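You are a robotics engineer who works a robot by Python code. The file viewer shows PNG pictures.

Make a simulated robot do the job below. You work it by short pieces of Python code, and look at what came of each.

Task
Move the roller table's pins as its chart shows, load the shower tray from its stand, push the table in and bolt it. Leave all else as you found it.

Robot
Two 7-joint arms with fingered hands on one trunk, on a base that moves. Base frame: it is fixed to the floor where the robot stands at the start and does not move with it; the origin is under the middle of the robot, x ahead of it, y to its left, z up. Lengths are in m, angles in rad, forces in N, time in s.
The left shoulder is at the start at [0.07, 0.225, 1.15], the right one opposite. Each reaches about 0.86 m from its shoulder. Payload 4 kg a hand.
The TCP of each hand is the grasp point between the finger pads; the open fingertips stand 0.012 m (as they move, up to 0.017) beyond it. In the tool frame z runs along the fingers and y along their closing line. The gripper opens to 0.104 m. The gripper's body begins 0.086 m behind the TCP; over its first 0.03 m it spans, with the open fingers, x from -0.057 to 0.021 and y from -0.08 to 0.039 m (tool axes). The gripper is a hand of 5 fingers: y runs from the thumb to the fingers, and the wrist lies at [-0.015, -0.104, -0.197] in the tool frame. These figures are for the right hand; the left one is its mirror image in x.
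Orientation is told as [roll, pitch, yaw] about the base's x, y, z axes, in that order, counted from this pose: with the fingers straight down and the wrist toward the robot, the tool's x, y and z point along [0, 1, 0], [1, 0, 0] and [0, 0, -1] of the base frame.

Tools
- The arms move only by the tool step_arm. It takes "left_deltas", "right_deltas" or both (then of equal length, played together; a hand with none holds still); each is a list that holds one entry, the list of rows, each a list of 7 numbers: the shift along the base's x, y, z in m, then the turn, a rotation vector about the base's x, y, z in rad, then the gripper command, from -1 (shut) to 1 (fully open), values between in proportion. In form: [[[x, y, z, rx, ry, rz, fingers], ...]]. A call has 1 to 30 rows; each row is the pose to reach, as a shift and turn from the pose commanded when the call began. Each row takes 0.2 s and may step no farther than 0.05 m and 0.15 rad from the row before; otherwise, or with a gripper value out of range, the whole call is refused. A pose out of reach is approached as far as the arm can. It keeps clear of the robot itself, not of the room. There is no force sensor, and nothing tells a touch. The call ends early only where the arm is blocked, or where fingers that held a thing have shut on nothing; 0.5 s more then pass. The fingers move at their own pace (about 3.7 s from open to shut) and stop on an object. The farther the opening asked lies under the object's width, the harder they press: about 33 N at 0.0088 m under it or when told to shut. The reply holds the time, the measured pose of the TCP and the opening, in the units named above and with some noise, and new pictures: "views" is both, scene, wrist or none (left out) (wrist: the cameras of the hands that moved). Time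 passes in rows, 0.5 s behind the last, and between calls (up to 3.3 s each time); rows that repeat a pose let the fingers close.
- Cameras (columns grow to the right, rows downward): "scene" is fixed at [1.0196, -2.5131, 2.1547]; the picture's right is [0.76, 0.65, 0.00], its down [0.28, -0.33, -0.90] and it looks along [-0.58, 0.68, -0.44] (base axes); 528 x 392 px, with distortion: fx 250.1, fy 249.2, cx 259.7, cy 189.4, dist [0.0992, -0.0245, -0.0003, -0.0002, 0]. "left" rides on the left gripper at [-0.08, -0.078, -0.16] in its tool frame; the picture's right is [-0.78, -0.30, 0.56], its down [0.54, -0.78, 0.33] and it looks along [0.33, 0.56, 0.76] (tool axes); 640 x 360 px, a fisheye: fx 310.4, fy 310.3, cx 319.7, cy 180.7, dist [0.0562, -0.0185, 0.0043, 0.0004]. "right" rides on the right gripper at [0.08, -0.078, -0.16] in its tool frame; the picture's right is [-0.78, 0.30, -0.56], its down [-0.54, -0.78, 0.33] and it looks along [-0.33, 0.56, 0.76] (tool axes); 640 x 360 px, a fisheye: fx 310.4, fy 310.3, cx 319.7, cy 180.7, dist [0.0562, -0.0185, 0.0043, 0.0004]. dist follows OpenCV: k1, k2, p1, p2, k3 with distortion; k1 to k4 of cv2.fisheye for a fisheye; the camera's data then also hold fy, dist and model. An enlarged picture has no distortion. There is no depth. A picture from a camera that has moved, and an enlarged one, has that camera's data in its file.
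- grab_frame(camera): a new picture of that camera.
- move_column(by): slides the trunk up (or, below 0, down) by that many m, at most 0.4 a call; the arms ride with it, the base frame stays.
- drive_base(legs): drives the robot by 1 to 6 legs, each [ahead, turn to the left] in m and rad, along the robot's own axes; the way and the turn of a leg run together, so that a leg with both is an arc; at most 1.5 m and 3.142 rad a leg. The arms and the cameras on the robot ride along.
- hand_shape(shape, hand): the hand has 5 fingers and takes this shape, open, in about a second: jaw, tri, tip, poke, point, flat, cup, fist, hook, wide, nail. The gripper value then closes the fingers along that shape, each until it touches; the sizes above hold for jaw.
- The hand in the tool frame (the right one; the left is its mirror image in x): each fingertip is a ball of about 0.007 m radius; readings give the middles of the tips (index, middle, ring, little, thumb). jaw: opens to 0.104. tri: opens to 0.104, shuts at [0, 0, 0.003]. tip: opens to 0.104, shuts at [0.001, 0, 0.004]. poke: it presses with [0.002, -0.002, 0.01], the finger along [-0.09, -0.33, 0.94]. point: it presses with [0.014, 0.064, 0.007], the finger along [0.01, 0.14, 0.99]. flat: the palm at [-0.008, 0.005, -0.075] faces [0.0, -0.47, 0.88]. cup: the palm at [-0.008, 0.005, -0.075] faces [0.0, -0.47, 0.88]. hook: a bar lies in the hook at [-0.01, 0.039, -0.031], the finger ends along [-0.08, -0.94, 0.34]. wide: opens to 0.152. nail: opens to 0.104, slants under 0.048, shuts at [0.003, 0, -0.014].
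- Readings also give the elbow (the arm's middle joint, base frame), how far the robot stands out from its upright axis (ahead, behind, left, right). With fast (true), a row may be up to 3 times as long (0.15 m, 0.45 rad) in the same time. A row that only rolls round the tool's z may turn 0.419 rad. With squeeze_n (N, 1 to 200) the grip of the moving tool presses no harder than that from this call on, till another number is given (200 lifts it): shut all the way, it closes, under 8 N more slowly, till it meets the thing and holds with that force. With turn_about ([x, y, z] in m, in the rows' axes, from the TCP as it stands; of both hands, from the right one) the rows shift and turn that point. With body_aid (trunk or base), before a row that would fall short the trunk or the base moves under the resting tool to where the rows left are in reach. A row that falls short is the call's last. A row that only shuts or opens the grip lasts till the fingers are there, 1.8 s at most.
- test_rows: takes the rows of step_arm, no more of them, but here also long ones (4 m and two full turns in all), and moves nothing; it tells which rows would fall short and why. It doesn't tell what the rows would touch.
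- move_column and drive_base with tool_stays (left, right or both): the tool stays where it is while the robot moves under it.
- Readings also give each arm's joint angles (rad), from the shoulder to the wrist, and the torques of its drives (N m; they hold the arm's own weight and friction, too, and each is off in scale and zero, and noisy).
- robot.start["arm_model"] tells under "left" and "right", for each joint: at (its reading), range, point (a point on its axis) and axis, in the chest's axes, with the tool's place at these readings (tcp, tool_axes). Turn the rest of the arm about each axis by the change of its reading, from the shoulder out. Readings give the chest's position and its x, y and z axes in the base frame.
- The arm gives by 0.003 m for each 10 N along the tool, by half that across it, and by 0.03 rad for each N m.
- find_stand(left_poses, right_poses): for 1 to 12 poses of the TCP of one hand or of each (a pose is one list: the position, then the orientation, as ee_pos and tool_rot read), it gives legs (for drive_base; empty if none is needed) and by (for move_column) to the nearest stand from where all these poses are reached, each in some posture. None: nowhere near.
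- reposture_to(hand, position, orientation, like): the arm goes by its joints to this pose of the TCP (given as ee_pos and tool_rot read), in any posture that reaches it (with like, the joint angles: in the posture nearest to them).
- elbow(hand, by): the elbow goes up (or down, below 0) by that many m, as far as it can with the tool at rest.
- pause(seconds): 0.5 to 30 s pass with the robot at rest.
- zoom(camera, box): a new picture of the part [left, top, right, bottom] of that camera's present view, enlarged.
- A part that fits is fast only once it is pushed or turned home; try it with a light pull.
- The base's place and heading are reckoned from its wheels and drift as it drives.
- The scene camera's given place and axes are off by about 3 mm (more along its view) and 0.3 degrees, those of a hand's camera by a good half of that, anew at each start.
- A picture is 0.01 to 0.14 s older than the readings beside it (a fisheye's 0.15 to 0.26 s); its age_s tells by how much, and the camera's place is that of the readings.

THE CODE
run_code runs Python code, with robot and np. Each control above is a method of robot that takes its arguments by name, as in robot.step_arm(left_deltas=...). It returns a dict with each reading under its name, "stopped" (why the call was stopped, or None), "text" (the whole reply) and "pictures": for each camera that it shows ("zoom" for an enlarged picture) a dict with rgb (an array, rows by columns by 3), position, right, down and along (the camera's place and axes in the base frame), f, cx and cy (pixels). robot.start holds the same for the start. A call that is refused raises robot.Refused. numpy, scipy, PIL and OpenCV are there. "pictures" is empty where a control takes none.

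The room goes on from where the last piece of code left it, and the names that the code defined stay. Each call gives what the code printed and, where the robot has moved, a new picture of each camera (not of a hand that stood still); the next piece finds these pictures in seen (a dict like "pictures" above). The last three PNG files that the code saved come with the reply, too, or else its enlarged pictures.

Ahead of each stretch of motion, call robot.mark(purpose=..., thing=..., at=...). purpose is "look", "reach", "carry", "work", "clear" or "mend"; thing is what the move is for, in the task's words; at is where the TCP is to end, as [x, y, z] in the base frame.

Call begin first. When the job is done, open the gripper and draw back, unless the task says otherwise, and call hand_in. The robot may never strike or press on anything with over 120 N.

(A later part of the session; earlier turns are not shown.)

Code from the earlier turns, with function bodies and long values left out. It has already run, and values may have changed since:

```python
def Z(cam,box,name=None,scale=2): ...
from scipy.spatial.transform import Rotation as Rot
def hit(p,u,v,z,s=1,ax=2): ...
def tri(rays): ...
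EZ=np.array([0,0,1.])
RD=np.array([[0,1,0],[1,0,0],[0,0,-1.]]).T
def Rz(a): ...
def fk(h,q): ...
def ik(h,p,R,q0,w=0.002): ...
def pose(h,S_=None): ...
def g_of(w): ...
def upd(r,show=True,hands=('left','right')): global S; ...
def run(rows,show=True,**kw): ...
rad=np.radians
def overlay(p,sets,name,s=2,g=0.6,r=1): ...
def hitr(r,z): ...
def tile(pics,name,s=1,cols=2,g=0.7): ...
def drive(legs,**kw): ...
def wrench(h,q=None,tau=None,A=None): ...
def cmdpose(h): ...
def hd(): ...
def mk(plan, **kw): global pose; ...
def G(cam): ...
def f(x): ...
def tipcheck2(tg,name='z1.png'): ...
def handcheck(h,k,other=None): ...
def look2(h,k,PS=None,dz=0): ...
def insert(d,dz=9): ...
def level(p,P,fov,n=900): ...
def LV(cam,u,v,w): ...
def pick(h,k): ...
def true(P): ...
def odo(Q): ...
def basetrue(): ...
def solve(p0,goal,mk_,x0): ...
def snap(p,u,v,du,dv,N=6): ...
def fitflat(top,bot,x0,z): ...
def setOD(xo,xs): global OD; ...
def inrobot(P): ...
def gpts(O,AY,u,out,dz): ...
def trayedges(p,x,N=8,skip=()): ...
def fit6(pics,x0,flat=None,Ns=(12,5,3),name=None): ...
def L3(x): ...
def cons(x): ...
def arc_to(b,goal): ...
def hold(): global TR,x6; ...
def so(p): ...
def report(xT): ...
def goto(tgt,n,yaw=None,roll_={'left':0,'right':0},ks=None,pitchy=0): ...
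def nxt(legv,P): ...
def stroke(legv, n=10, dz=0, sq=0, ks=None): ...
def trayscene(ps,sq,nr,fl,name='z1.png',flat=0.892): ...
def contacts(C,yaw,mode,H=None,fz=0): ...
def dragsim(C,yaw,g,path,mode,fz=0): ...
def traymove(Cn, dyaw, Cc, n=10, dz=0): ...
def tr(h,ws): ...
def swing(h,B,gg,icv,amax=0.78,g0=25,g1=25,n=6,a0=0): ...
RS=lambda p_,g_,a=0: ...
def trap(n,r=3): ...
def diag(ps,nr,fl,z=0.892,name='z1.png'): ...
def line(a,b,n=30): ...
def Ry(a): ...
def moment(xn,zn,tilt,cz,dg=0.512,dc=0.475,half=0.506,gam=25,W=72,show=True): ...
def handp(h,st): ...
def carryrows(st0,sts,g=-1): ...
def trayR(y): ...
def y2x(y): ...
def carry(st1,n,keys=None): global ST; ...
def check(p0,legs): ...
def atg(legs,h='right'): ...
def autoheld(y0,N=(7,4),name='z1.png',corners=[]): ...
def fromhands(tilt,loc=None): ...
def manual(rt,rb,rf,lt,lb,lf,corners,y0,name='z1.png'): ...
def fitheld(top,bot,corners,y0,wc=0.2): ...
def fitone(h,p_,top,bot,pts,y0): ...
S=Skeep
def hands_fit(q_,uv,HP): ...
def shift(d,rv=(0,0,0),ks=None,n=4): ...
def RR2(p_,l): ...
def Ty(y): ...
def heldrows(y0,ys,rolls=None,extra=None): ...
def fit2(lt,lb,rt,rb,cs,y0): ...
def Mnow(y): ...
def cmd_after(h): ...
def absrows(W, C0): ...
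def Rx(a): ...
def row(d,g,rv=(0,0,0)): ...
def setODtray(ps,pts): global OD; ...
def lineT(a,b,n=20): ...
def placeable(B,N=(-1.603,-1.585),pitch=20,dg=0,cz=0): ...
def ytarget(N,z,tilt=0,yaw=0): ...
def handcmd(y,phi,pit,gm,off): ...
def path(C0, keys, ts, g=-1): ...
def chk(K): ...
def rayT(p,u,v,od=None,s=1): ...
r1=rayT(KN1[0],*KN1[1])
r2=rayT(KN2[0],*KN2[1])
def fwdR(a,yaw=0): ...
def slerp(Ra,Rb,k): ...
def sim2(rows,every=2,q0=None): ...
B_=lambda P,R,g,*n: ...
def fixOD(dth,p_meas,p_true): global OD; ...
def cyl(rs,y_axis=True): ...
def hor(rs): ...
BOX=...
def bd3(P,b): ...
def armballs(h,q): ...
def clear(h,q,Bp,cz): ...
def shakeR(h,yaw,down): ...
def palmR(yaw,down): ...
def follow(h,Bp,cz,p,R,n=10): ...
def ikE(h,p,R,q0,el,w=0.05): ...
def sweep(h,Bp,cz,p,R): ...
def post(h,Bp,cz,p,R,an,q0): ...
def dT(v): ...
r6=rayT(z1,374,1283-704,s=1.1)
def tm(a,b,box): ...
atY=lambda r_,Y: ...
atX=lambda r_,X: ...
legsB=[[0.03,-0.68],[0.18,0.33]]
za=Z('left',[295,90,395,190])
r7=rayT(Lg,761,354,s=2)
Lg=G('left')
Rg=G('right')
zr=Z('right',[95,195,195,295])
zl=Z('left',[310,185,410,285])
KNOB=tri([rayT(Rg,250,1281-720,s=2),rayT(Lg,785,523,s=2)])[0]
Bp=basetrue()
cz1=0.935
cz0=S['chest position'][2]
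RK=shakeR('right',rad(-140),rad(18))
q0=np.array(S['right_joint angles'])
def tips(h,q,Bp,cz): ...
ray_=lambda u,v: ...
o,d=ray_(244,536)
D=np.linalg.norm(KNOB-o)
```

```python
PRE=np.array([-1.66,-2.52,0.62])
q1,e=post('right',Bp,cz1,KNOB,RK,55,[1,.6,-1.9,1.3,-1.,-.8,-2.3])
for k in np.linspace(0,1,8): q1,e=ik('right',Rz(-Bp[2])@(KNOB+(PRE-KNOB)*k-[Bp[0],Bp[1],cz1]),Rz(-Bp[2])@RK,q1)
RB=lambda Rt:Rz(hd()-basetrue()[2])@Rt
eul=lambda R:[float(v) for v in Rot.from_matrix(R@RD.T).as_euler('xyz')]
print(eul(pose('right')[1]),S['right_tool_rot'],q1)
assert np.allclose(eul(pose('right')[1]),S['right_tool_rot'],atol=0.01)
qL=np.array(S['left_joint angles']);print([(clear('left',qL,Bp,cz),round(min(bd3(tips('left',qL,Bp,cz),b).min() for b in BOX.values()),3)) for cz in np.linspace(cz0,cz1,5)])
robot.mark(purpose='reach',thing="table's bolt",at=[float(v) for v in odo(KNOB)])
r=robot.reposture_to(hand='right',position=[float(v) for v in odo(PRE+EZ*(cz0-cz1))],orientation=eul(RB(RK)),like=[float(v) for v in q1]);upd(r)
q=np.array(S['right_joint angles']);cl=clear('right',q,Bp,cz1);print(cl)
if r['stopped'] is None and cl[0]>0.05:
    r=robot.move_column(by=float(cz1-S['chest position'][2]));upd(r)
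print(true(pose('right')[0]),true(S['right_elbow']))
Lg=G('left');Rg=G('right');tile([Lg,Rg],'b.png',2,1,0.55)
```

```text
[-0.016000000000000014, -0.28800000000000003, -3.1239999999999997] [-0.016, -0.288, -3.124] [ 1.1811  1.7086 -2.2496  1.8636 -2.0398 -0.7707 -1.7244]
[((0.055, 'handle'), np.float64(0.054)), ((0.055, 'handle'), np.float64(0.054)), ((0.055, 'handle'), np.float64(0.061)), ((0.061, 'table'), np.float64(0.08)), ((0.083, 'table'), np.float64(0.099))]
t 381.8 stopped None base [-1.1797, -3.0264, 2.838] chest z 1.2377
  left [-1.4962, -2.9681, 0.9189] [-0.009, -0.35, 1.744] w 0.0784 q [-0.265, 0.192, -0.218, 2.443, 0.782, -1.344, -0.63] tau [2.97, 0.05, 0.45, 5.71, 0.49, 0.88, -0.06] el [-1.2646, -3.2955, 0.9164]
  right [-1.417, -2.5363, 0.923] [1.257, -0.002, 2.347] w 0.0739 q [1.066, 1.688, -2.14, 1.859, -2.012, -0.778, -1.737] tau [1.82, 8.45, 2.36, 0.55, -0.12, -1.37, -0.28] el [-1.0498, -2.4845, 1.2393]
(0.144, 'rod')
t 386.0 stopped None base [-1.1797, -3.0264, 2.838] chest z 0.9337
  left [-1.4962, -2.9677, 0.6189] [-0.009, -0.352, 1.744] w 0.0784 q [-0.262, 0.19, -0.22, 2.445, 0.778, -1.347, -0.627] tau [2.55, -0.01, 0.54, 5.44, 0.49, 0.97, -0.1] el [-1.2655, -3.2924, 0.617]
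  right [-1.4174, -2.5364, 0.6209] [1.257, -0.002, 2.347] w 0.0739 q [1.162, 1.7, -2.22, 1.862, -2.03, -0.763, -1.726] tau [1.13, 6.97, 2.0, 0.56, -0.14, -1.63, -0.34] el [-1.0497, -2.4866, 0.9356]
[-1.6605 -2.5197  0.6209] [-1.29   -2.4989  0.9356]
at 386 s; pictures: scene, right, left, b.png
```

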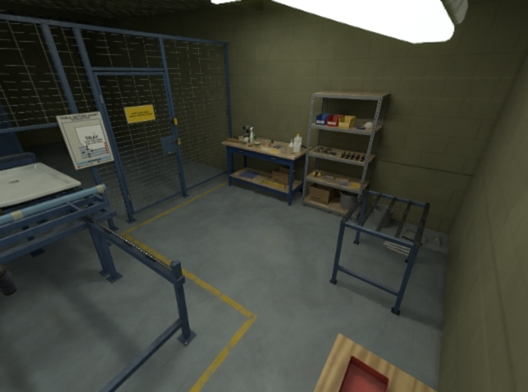

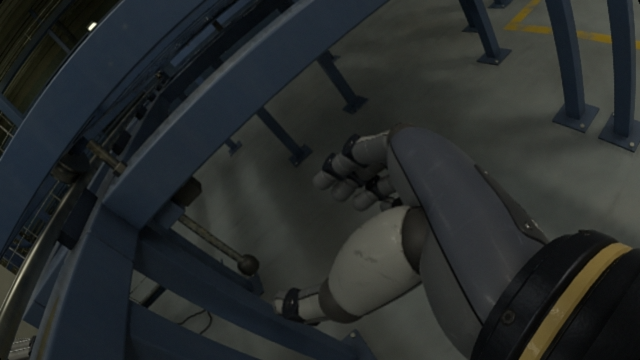

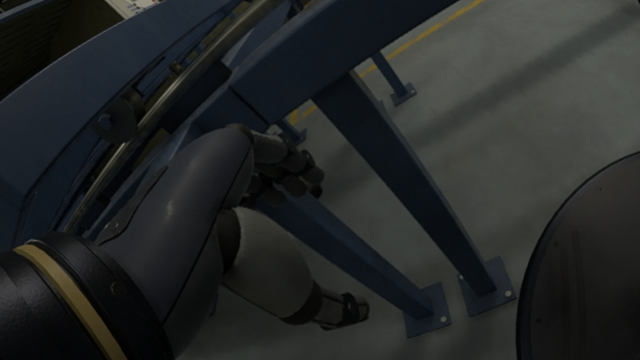

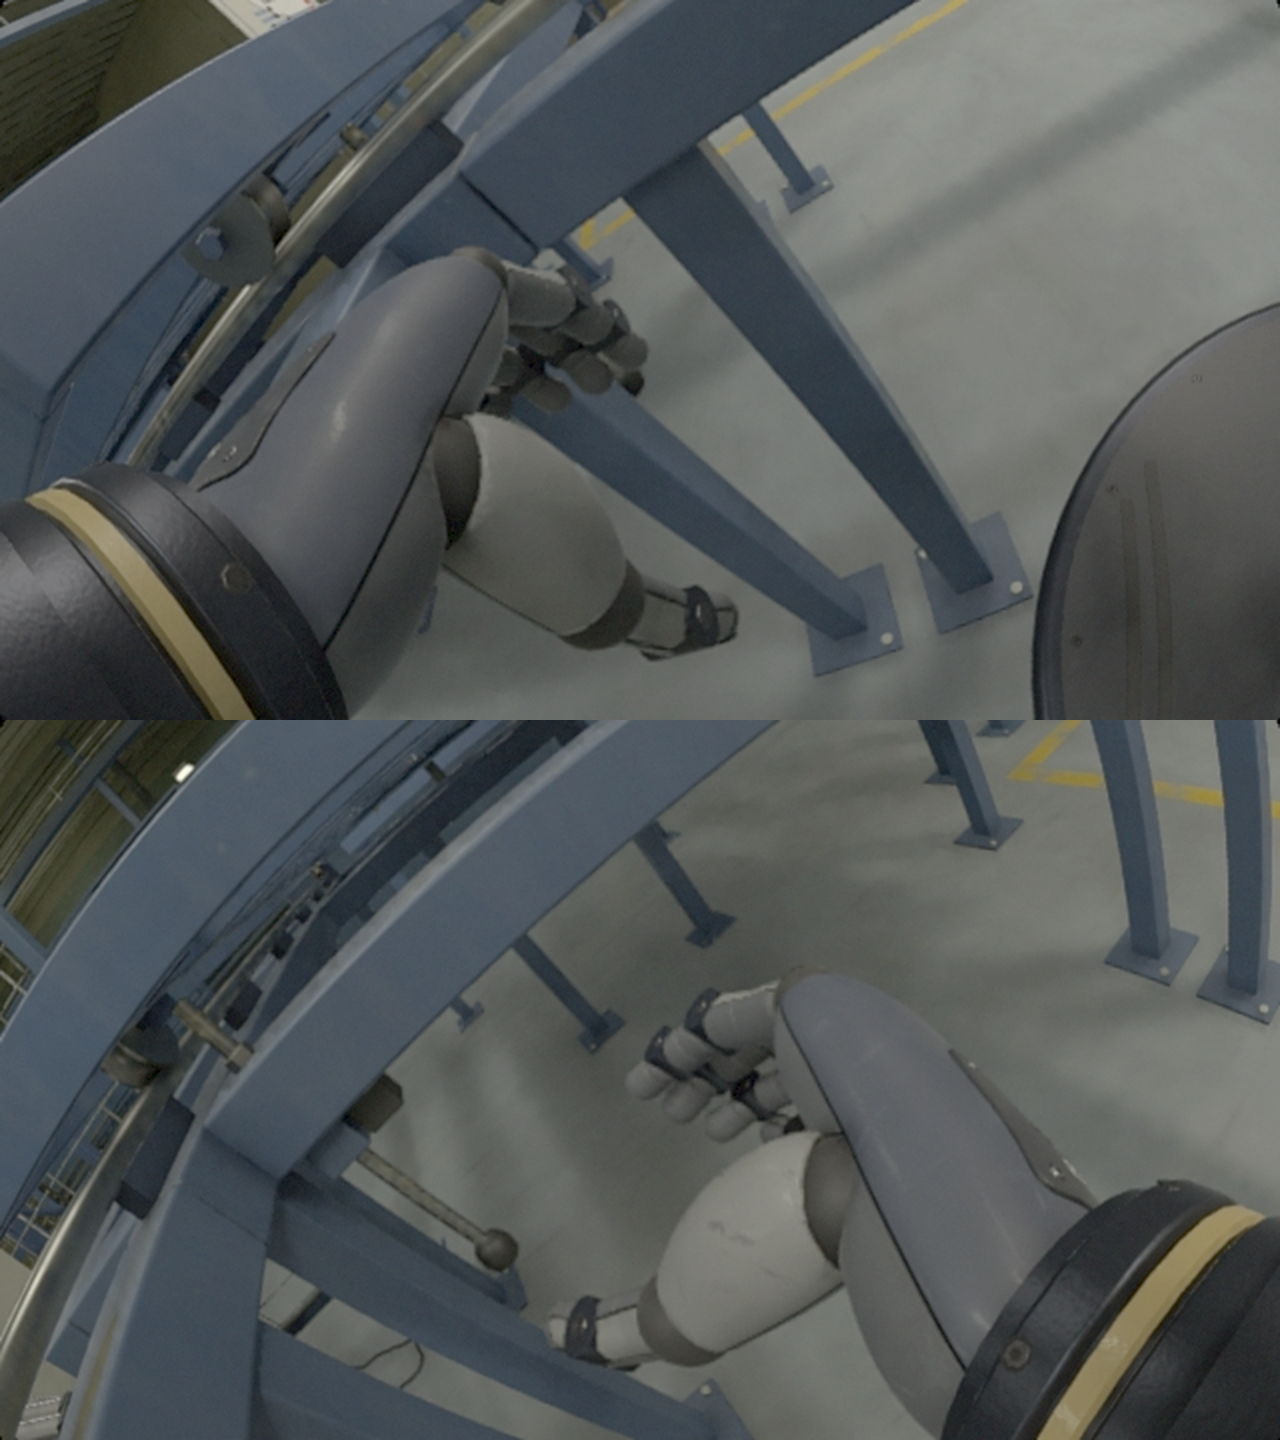

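```python
zb1=Z('right',[150,160,270,290]);zb2=Z('right',[45,105,145,205]);zb3=Z('left',[110,25,210,125]);zb4=Z('right',[150,165,215,230])
tile([zb1,zb2,zb3,zb4],'a.png',1.1,2,0.42)
rk=rayT(Rg,497,1250-720,s=2);print(tri([rk,ray_(244,536)]),tri([rk,ray_(244,536),rayT(zl,1287-704,535,s=1.1)]))
```

```text
(array([-1.9214, -2.6666,  0.452 ]), [0.0018, 0.0018]) (array([-1.9185, -2.6661,  0.4534]), [0.0025, 0.0024, 0.0028])
at 386 s; pictures: a.png
```

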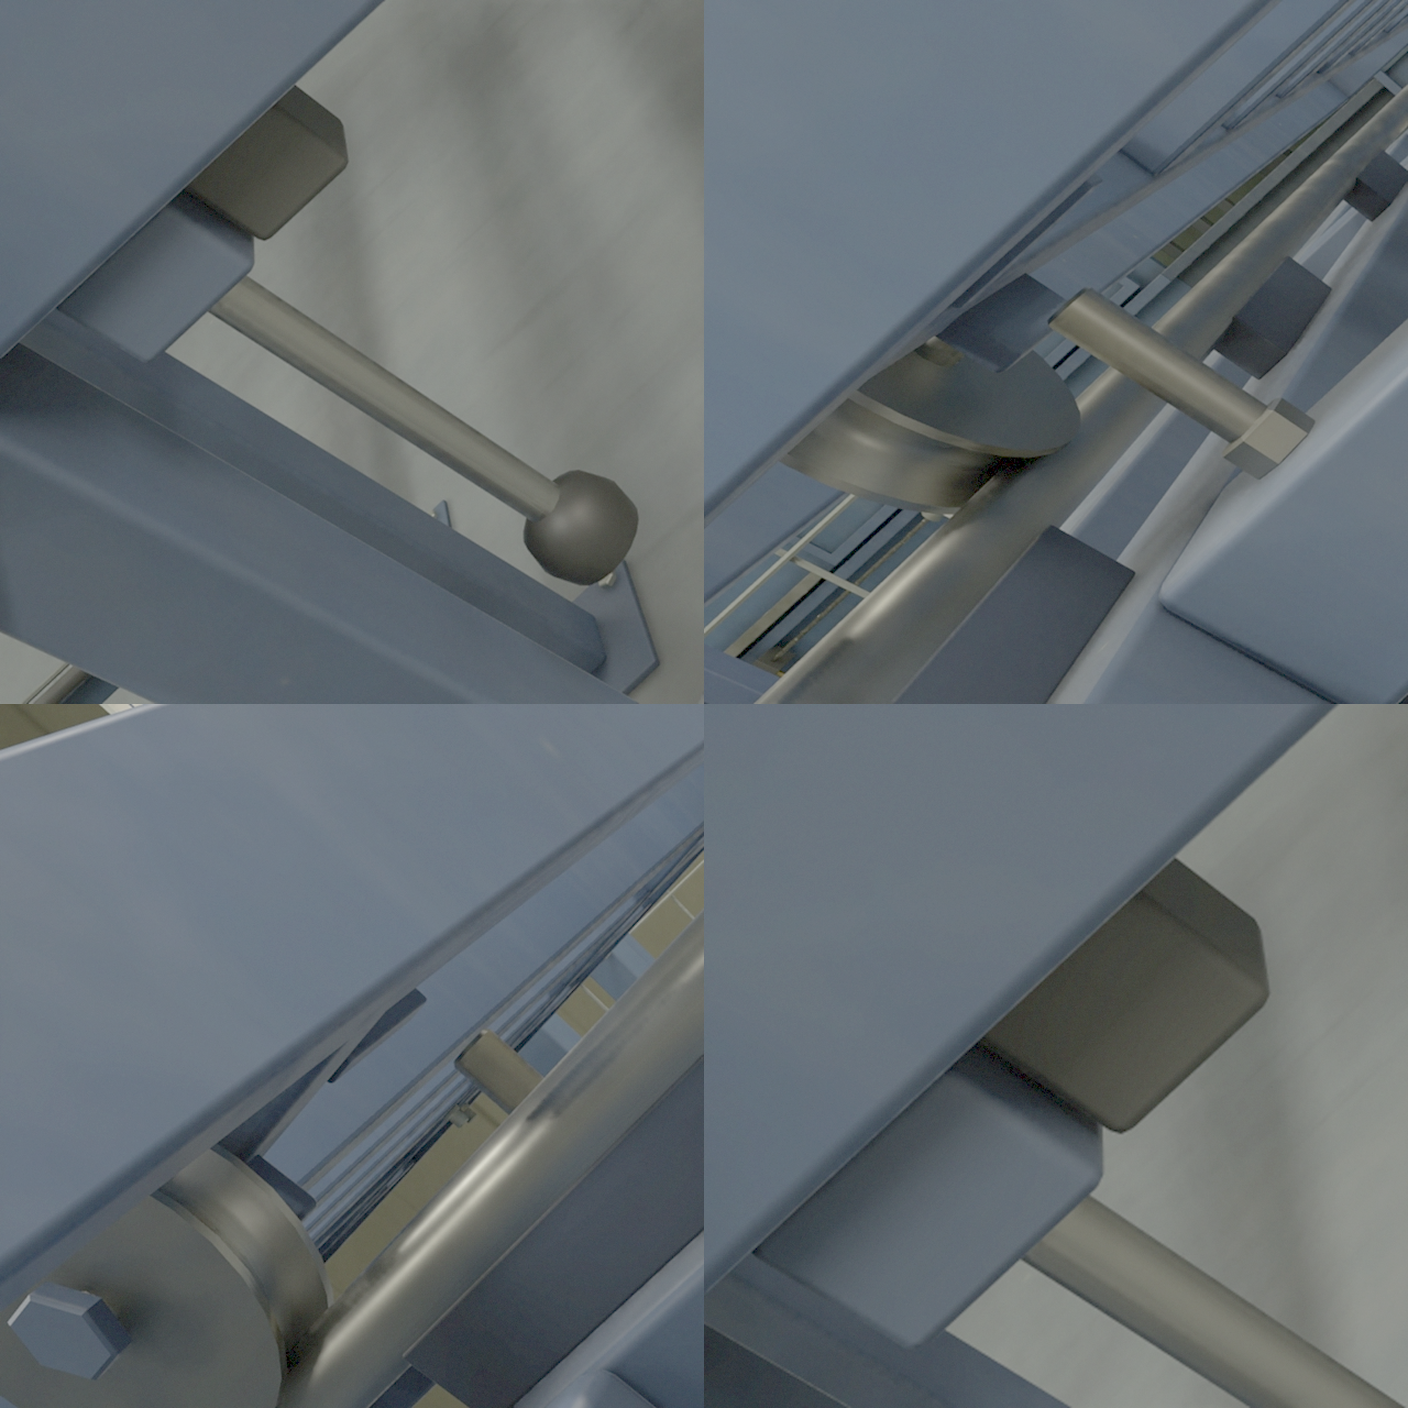

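```python
T2=lambda a,b:tri([rayT(zb2,a[0]-704,a[1],s=1.1),rayT(zb3,b[0],b[1]-704,s=1.1)])
print('rod top',T2((1069,307),(472,1046)),'lug',T2((1098,183),(426,999)),T2((957,306),(333,1082)))
print('block bottom',atX(rayT(zb1,230,297,s=1.1),-1.921))
KNOB=np.array([-1.921,-2.667,0.453]);PK=KNOB-0.004*RK[:,0]+0.002*RK[:,2];g6=g_of(0.062)
plan={'right':[(odo(PK-0.09*RK[:,2]),RB(RK),g6,7),(odo(PK-0.02*RK[:,2]),RB(RK),g6,3),(odo(PK),RB(RK),g6,2)]};rows=mk(plan)
qq=sim2(rows,3);t=robot.test_rows(**rows)['text'].split('\n')[0];cl=clear('right',qq['right'],Bp,cz1);print(t,cl)
if 'every row' in t and cl[0]>0.02:
    r=run(rows);print(true(pose('right')[0]),true(S['right_elbow']),wrench('right'),clear('right',np.array(S['right_joint angles']),Bp,S['chest position'][2]))
    Lg=G('left');Rg=G('right');overlay(Rg,[(odo(KNOB),(255,0,0))],'a.png',2,0.5,3);tile([Lg],'b.png',2,1,0.5)
```

```text
rod top (array([-1.9199, -2.6641,  0.76  ]), [0.0003, 0.0003]) lug (array([-1.9342, -2.6379,  0.7761]), [0.0001, 0.0001]) (array([-1.9402, -2.6889,  0.7764]), [0.0012, 0.0012])
block bottom [-1.921 -2.665  0.594]
right
0 [ 1.12  1.53 -2.24  1.81 -1.85 -0.82 -1.86] 0.0 tcp [-1.694 -2.533  0.591] el [-1.33 -2.48  0.91] wr [-1.48 -2.49  0.64] cam [-1.55 -2.51  0.72]
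3 [ 1.    1.15 -2.18  1.62 -1.53 -0.89 -2.05] 0.0 tcp [-1.785 -2.572  0.521] el [-1.44 -2.47  0.84] wr [-1.57 -2.53  0.57] cam [-1.64 -2.55  0.65]
6 [ 0.93  0.89 -2.11  1.43 -1.38 -0.88 -2.12] 0.0 tcp [-1.856 -2.612  0.476] el [-1.5  -2.5   0.79] wr [-1.64 -2.57  0.52] cam [-1.71 -2.59  0.6 ]
9 [ 0.9   0.71 -2.06  1.31 -1.27 -0.85 -2.19] 0.0 tcp [-1.907 -2.655  0.455] el [-1.55 -2.53  0.76] wr [-1.69 -2.61  0.5 ] cam [-1.76 -2.63  0.58]
11 [ 0.89  0.66 -2.05  1.26 -1.25 -0.84 -2.2 ] 0.0 tcp [-1.922 -2.667  0.449] el [-1.56 -2.54  0.75] wr [-1.71 -2.62  0.5 ] cam [-1.77 -2.65  0.57]
every row is in reach (0.037, 'rail')
t 388.8 stopped None base [-1.1797, -3.0264, 2.838] chest z 0.9334
  right [-1.6661, -2.7046, 0.4483] [1.25, 0.001, 2.348] w 0.0615 q [0.838, 0.679, -1.955, 1.264, -1.288, -0.791, -2.229] tau [8.64, 4.38, 2.23, 0.4, -0.54, -1.26, -0.37] el [-1.3032, -2.5476, 0.7504]
  NOTE ["right joints allow a turn about the tool's z of: [2.793, -1.047]"]
[-1.9216 -2.6679  0.4483] [-1.5475 -2.5398  0.7504] [ 3.5 -0.1 -4.6 -0.   2.6 -0.4] (0.036, 'rail')
at 389 s; pictures: scene, right, a.png, b.png
```

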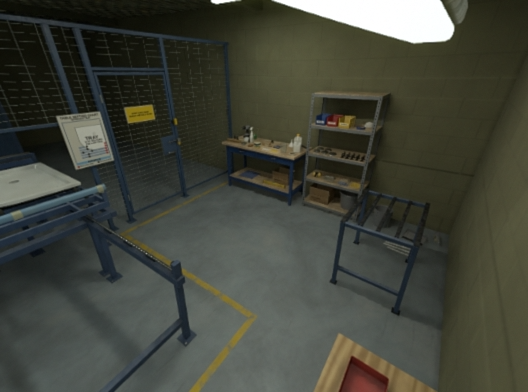

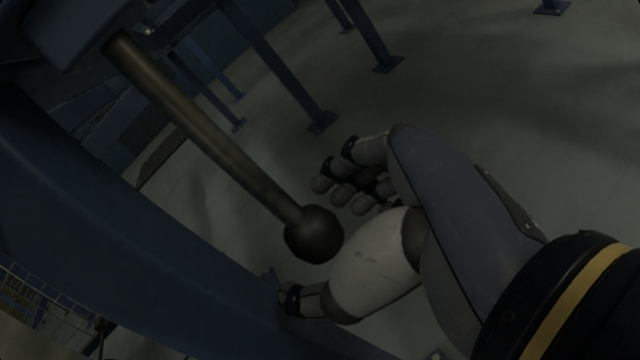

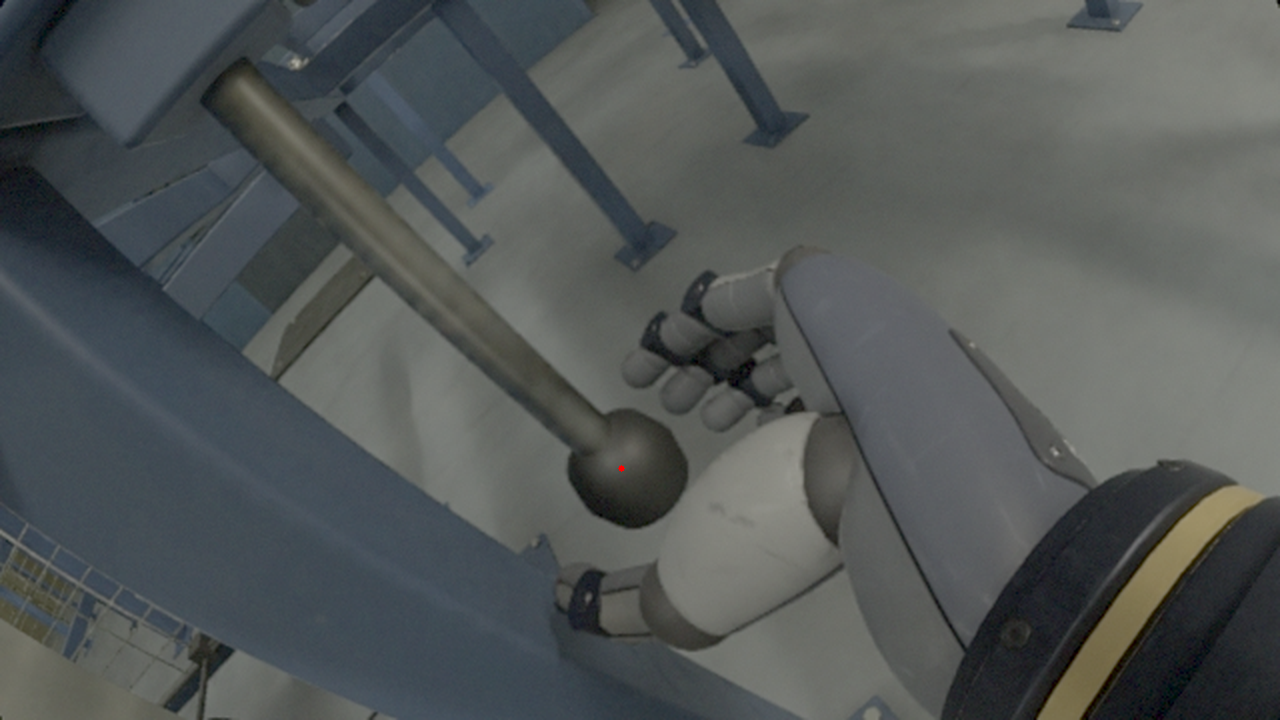

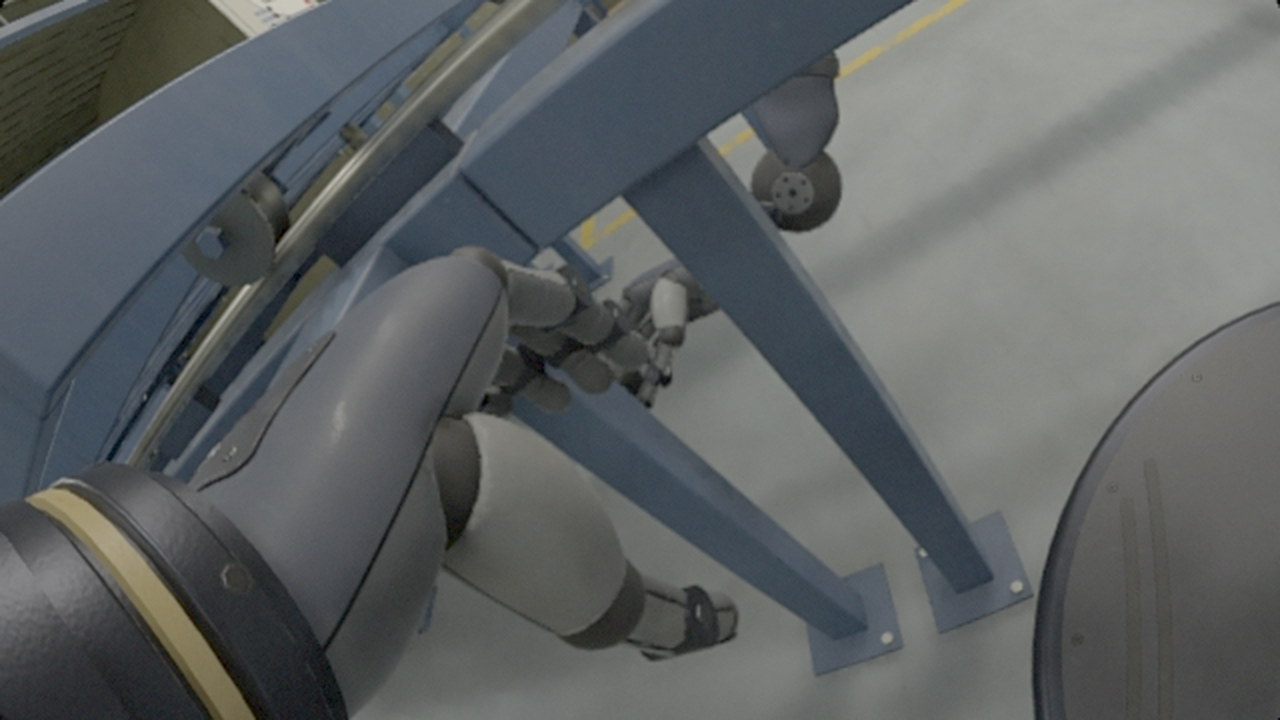

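```python
rk2=rayT(Rg,628,468,s=2);K2=tri([rk,rk2,ray_(244,536)]);p,R=pose('right');kt=R.T@(odo(K2[0])-p);print(K2,'ball in tool',kt)
assert np.linalg.norm(kt-[.004,0,-.002])<0.006
zs=[0,0.005,0.014,0.025,0.035,0.044,0.051,0.056,0.060]
rows={'right_deltas':[[[0,0,z,0,0,0,-1] for z in zs]]}
robot.mark(purpose='work',thing="table's bolt",at=[float(v) for v in p+EZ*0.06])
r=run(rows);print(true(pose('right')[0]),true(cmdpose('right')[0]),wrench('right'),S['right_fingertips'])
zb5=Z('left',[110,25,210,125]);Rg=G('right');tile([zb3,zb5],'a.png',1.1,2,0.42);tile([Rg],'b.png',2,1,0.5)
```

```text
(array([-1.9213, -2.6662,  0.4515]), [0.0016, 0.0009, 0.002]) ball in tool [ 0.0027  0.0012 -0.0022]
t 392.4 stopped None base [-1.1798, -3.0264, 2.838] chest z 0.9351
  right [-1.6662, -2.7088, 0.4884] [1.225, 0.033, 2.349] w 0.0203 q [0.922, 0.782, -1.955, 1.475, -1.148, -0.737, -2.393] tau [21.32, 10.55, 11.3, 4.76, -3.0, -9.13, 0.64] el [-1.2909, -2.5248, 0.7791]
  NOTE ["right joints allow a turn about the tool's z of: [1.396, -1.745]"]
[-1.922  -2.6721  0.4884] [-1.9215 -2.6672  0.5088] [24.6  7.7 36.4  0.3  3.3 -0.9] [[-0.0011, 0.0227, 0.005], [-0.0134, 0.021, 0.0045], [-0.0264, 0.0128, 0.0006], [-0.0425, 0.014, -0.0125], [-0.0057, -0.018, 0.0022]]
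at 392 s; pictures: scene, right, a.png, b.png
```

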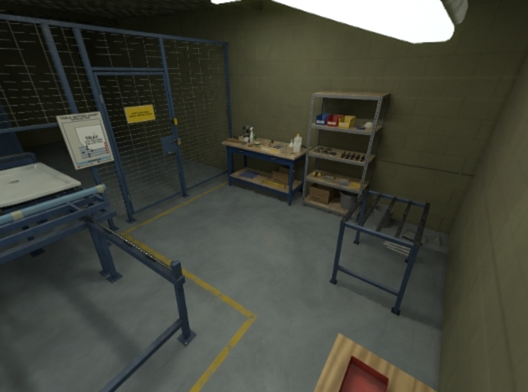

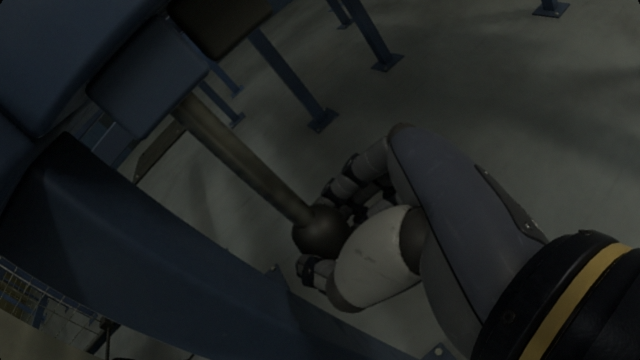

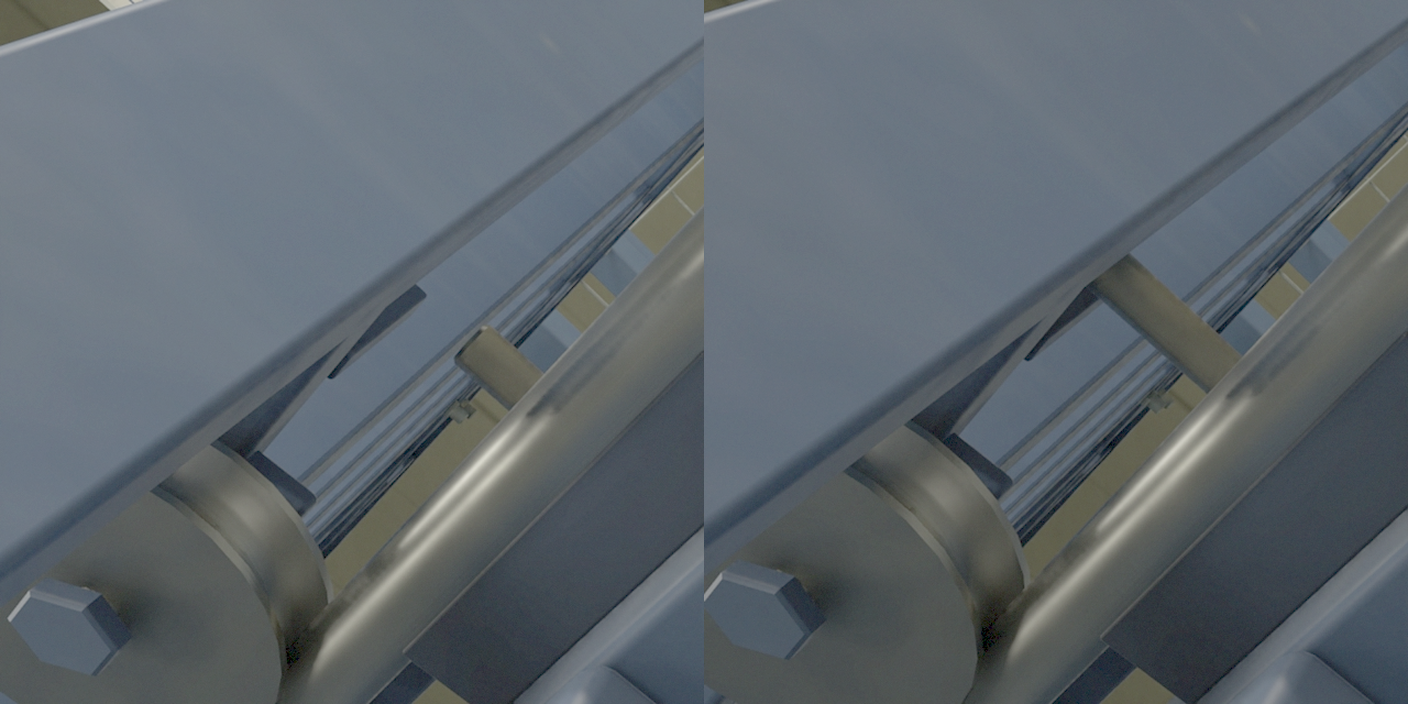

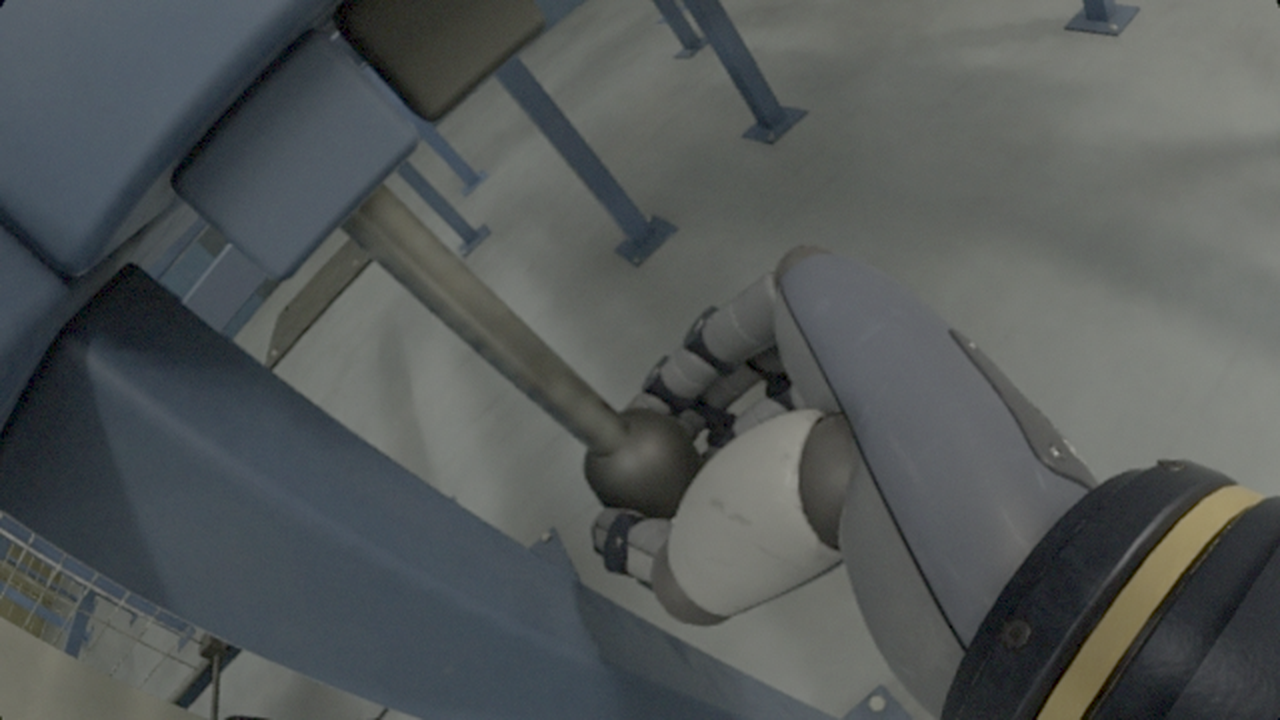

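```python
def ballz(p_,u,v,s=2):
    o,d=rayT(p_,u,v,s=s);t_=((np.array([-1.9213,-2.6662])-o[:2])@d[:2])/(d[:2]@d[:2]);return (o+t_*d).round(4)
print('ball',ballz(Rg,643,466),'rod entry',ballz(Rg,366,205),'neck',ballz(Rg,607,431))
zc1=Z('right',[150,80,370,280]);Rg1=Rg
r=run({'right_deltas':[[[0,0,z,0,0,0,-1] for z in (0.004,0.007)]]});print(true(pose('right')[0]),true(cmdpose('right')[0]),wrench('right'),S['right_fingertips'])
zc2=Z('right',[150,80,370,280]);Rg=G('right');tile([zc1,zc2],'a.png',1.1,2,0.42)
```

```text
ball [-1.9214 -2.6657  0.4872] rod entry [-1.9215 -2.6646  0.5999] neck [-1.9214 -2.665   0.5073]
t 393.3 stopped None base [-1.1797, -3.0264, 2.838] chest z 0.9373
  right [-1.6721, -2.7107, 0.5103] [1.249, 0.0, 2.353] w 0.0154 q [0.942, 0.796, -1.943, 1.51, -1.141, -0.747, -2.419] tau [10.16, 13.48, 3.16, 0.19, -0.66, -3.6, 0.15] el [-1.2917, -2.5199, 0.7854]
  NOTE ["right joints allow a turn about the tool's z of: [1.396, -1.745]"]
[-1.928  -2.6735  0.5103] [-1.9216 -2.6672  0.5155] [22.1 11.9 10.6 -0.2  2.4 -0.1] [[0.0055, 0.0035, -0.0001], [-0.0106, 0.017, 0.0043], [-0.0285, 0.0212, 0.002], [-0.0431, 0.0142, -0.0122], [0.0001, -0.0066, -0.0008]]
at 393 s; pictures: scene, right, a.png
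```

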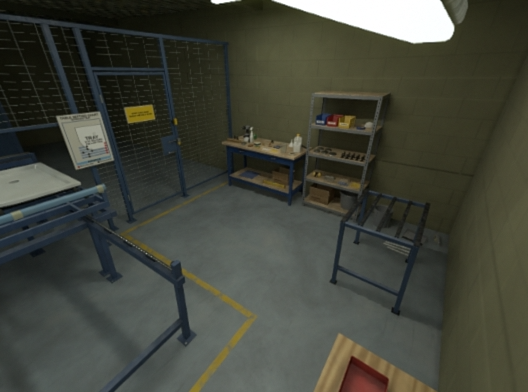

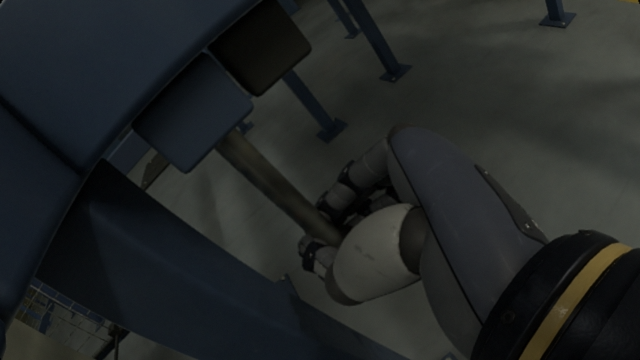

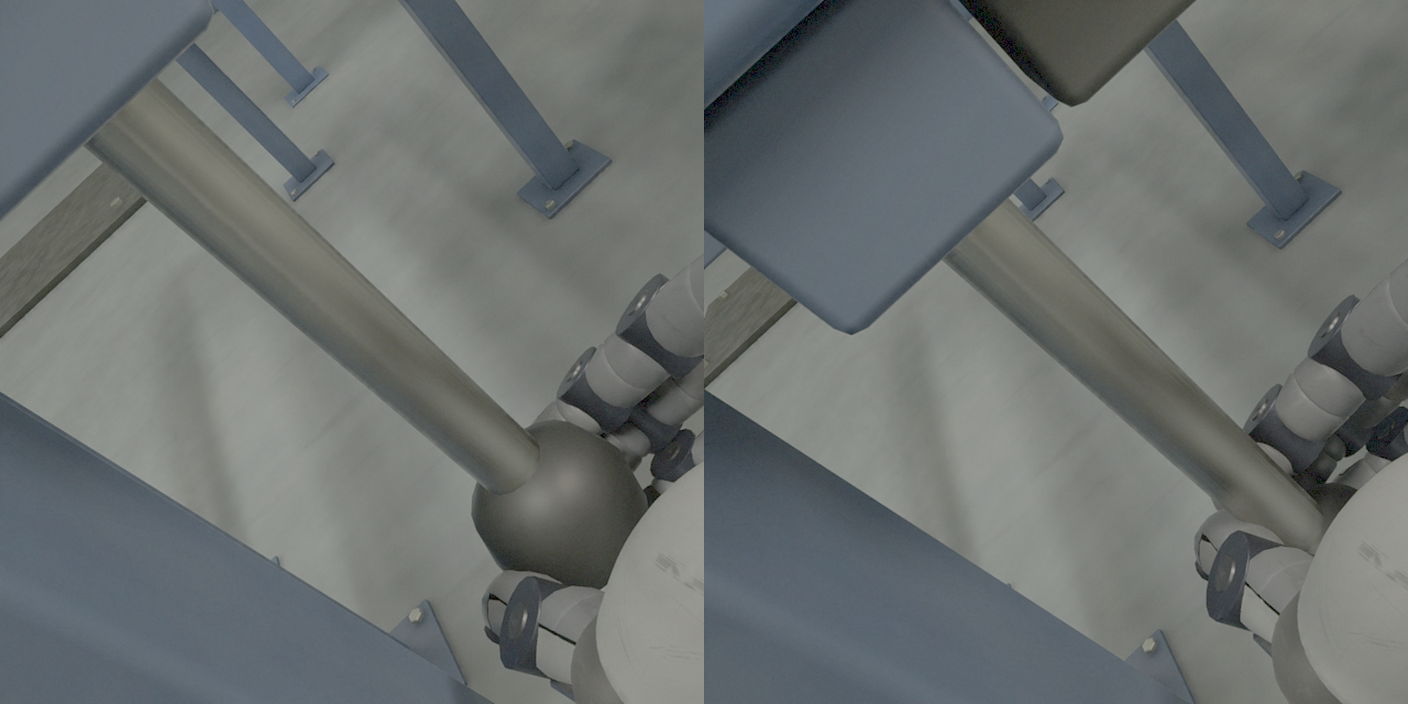

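```python
print('neck before',ballz(zc1,538,445,1.1),'now',ballz(zc2,1320-704,510,1.1))
zb6=Z('left',[110,25,210,125]);zb7=Z('left',[270,120,370,220]);zc3=Z('right',[290,190,380,280]);tile([zb5,zb6,zb7,zc3],'a.png',1.1,2,0.42)
```

```text
neck before [-1.9219 -2.6591  0.5028] now [-1.9218 -2.658   0.5018]
at 393 s; pictures: a.png
```

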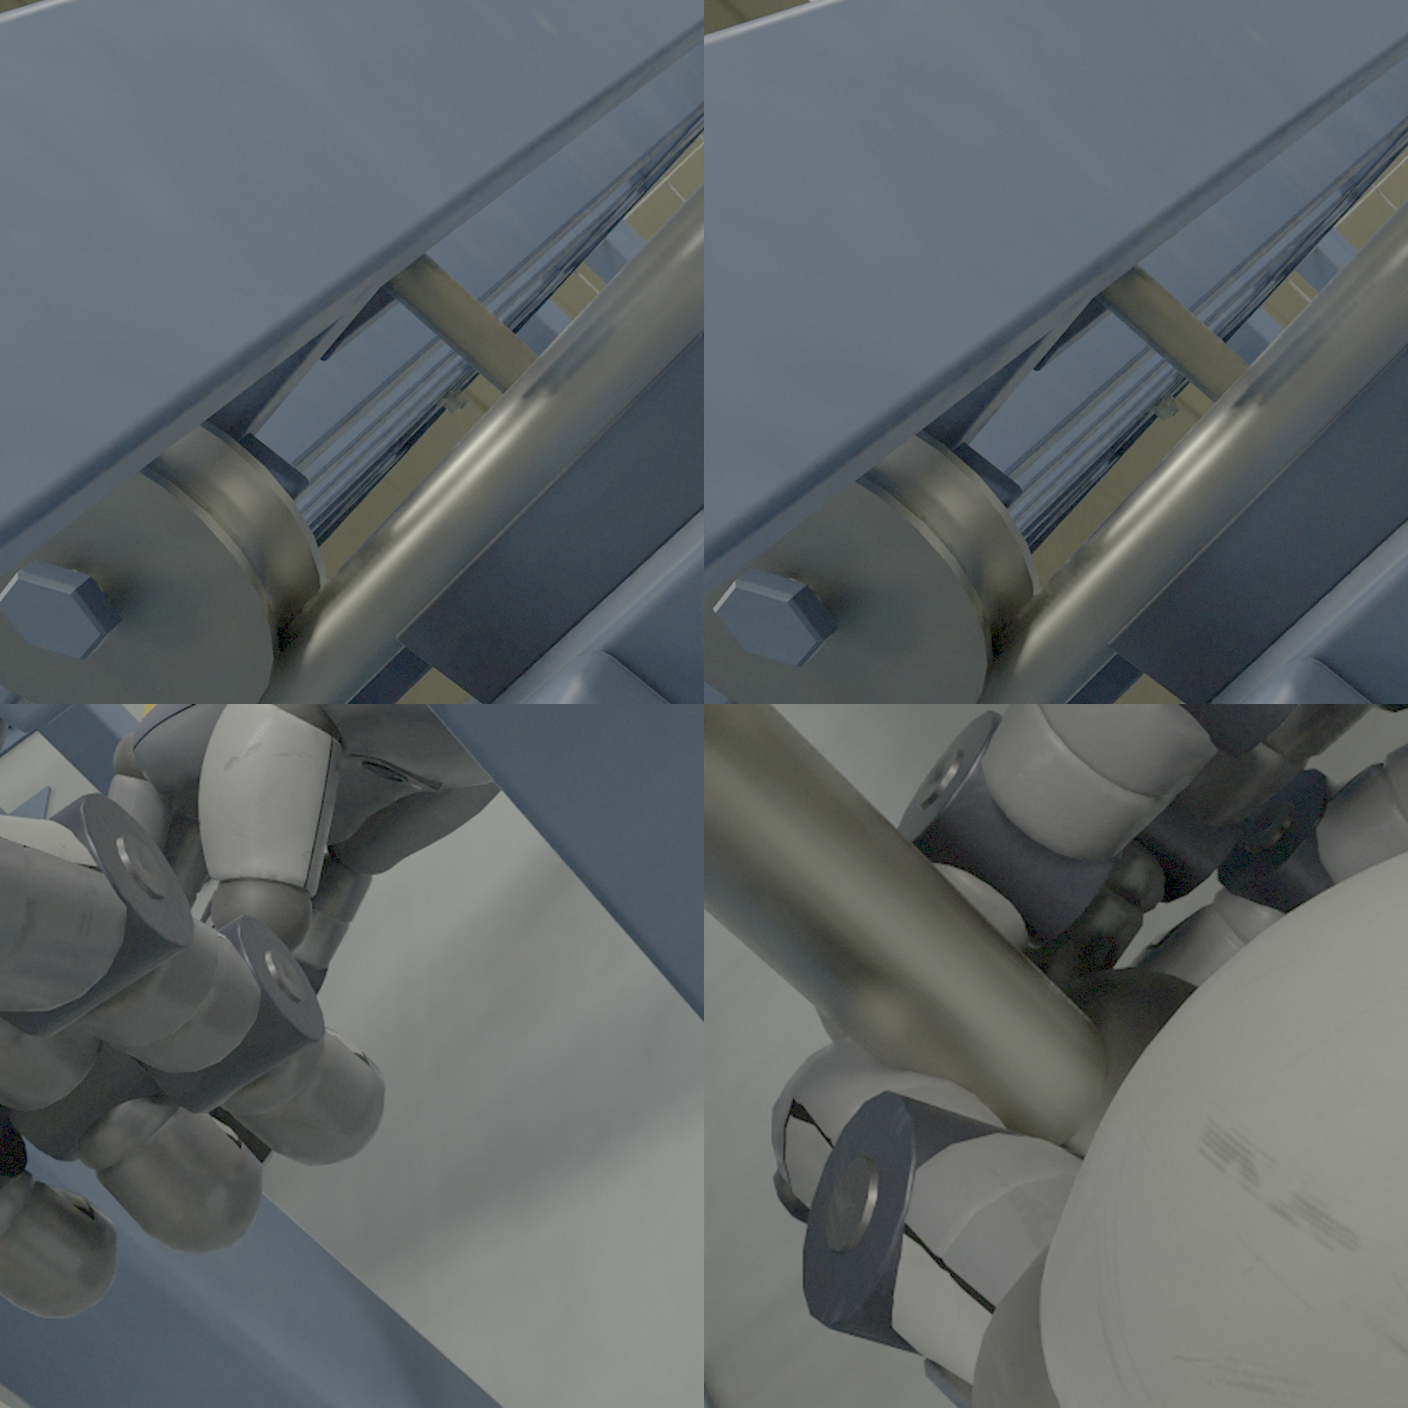

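```python
BALL=np.array([-1.9213,-2.6662,0.487]);P2=BALL-0.011*RK[:,0]-0.002*RK[:,2]
p0=cmdpose('right')[0];d=odo(P2)-p0;g5=g_of(0.052);print(d)
rw=[[0,0,0,0,0,0,g5]]+[[*map(float,d*k),0,0,0,g5] for k in(0.3,0.75,1.0)]+[[*map(float,d),0,0,0,-1]]+[[*map(float,d+EZ*z),0,0,0,-1] for z in(0.007,0.015,0.021,0.026,0.029)]
robot.mark(purpose='mend',thing="table's bolt",at=[float(v) for v in odo(P2)])
r=run({'right_deltas':[rw]});print(true(pose('right')[0]),true(cmdpose('right')[0]),wrench('right'),S['right_fingertips'])
Rg=G('right');overlay(Rg,[(odo(BALL),(255,0,0))],'a.png',2,0.5,3)
zc2=Z('right',[150,80,370,280]);tile([zc1,zc2],'b.png',1.1,2,0.42)
```

```text
[ 0.004   0.0048 -0.0383]
t 398.8 stopped None base [-1.1798, -3.0264, 2.838] chest z 0.9357
  right [-1.6574, -2.7048, 0.4799] [1.216, 0.05, 2.35] w 0.0089 q [0.901, 0.794, -1.943, 1.473, -1.168, -0.723, -2.381] tau [26.17, 8.32, 14.87, 5.36, -3.57, -11.32, 0.92] el [-1.2831, -2.5219, 0.7767]
  NOTE ["right joints allow a turn about the tool's z of: [1.396, -1.745]"]
[-1.9129 -2.6688  0.4799] [-1.9172 -2.6633  0.5056] [17.2  6.1 40.7  0.2  3.9 -0.8] [[0.0053, 0.0273, 0.0062], [-0.0127, 0.008, 0.0052], [-0.0276, 0.0065, 0.0011], [-0.0429, 0.0088, -0.0132], [-0.0032, -0.0139, 0.0013]]
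at 399 s; pictures: scene, right, a.png, b.png
```

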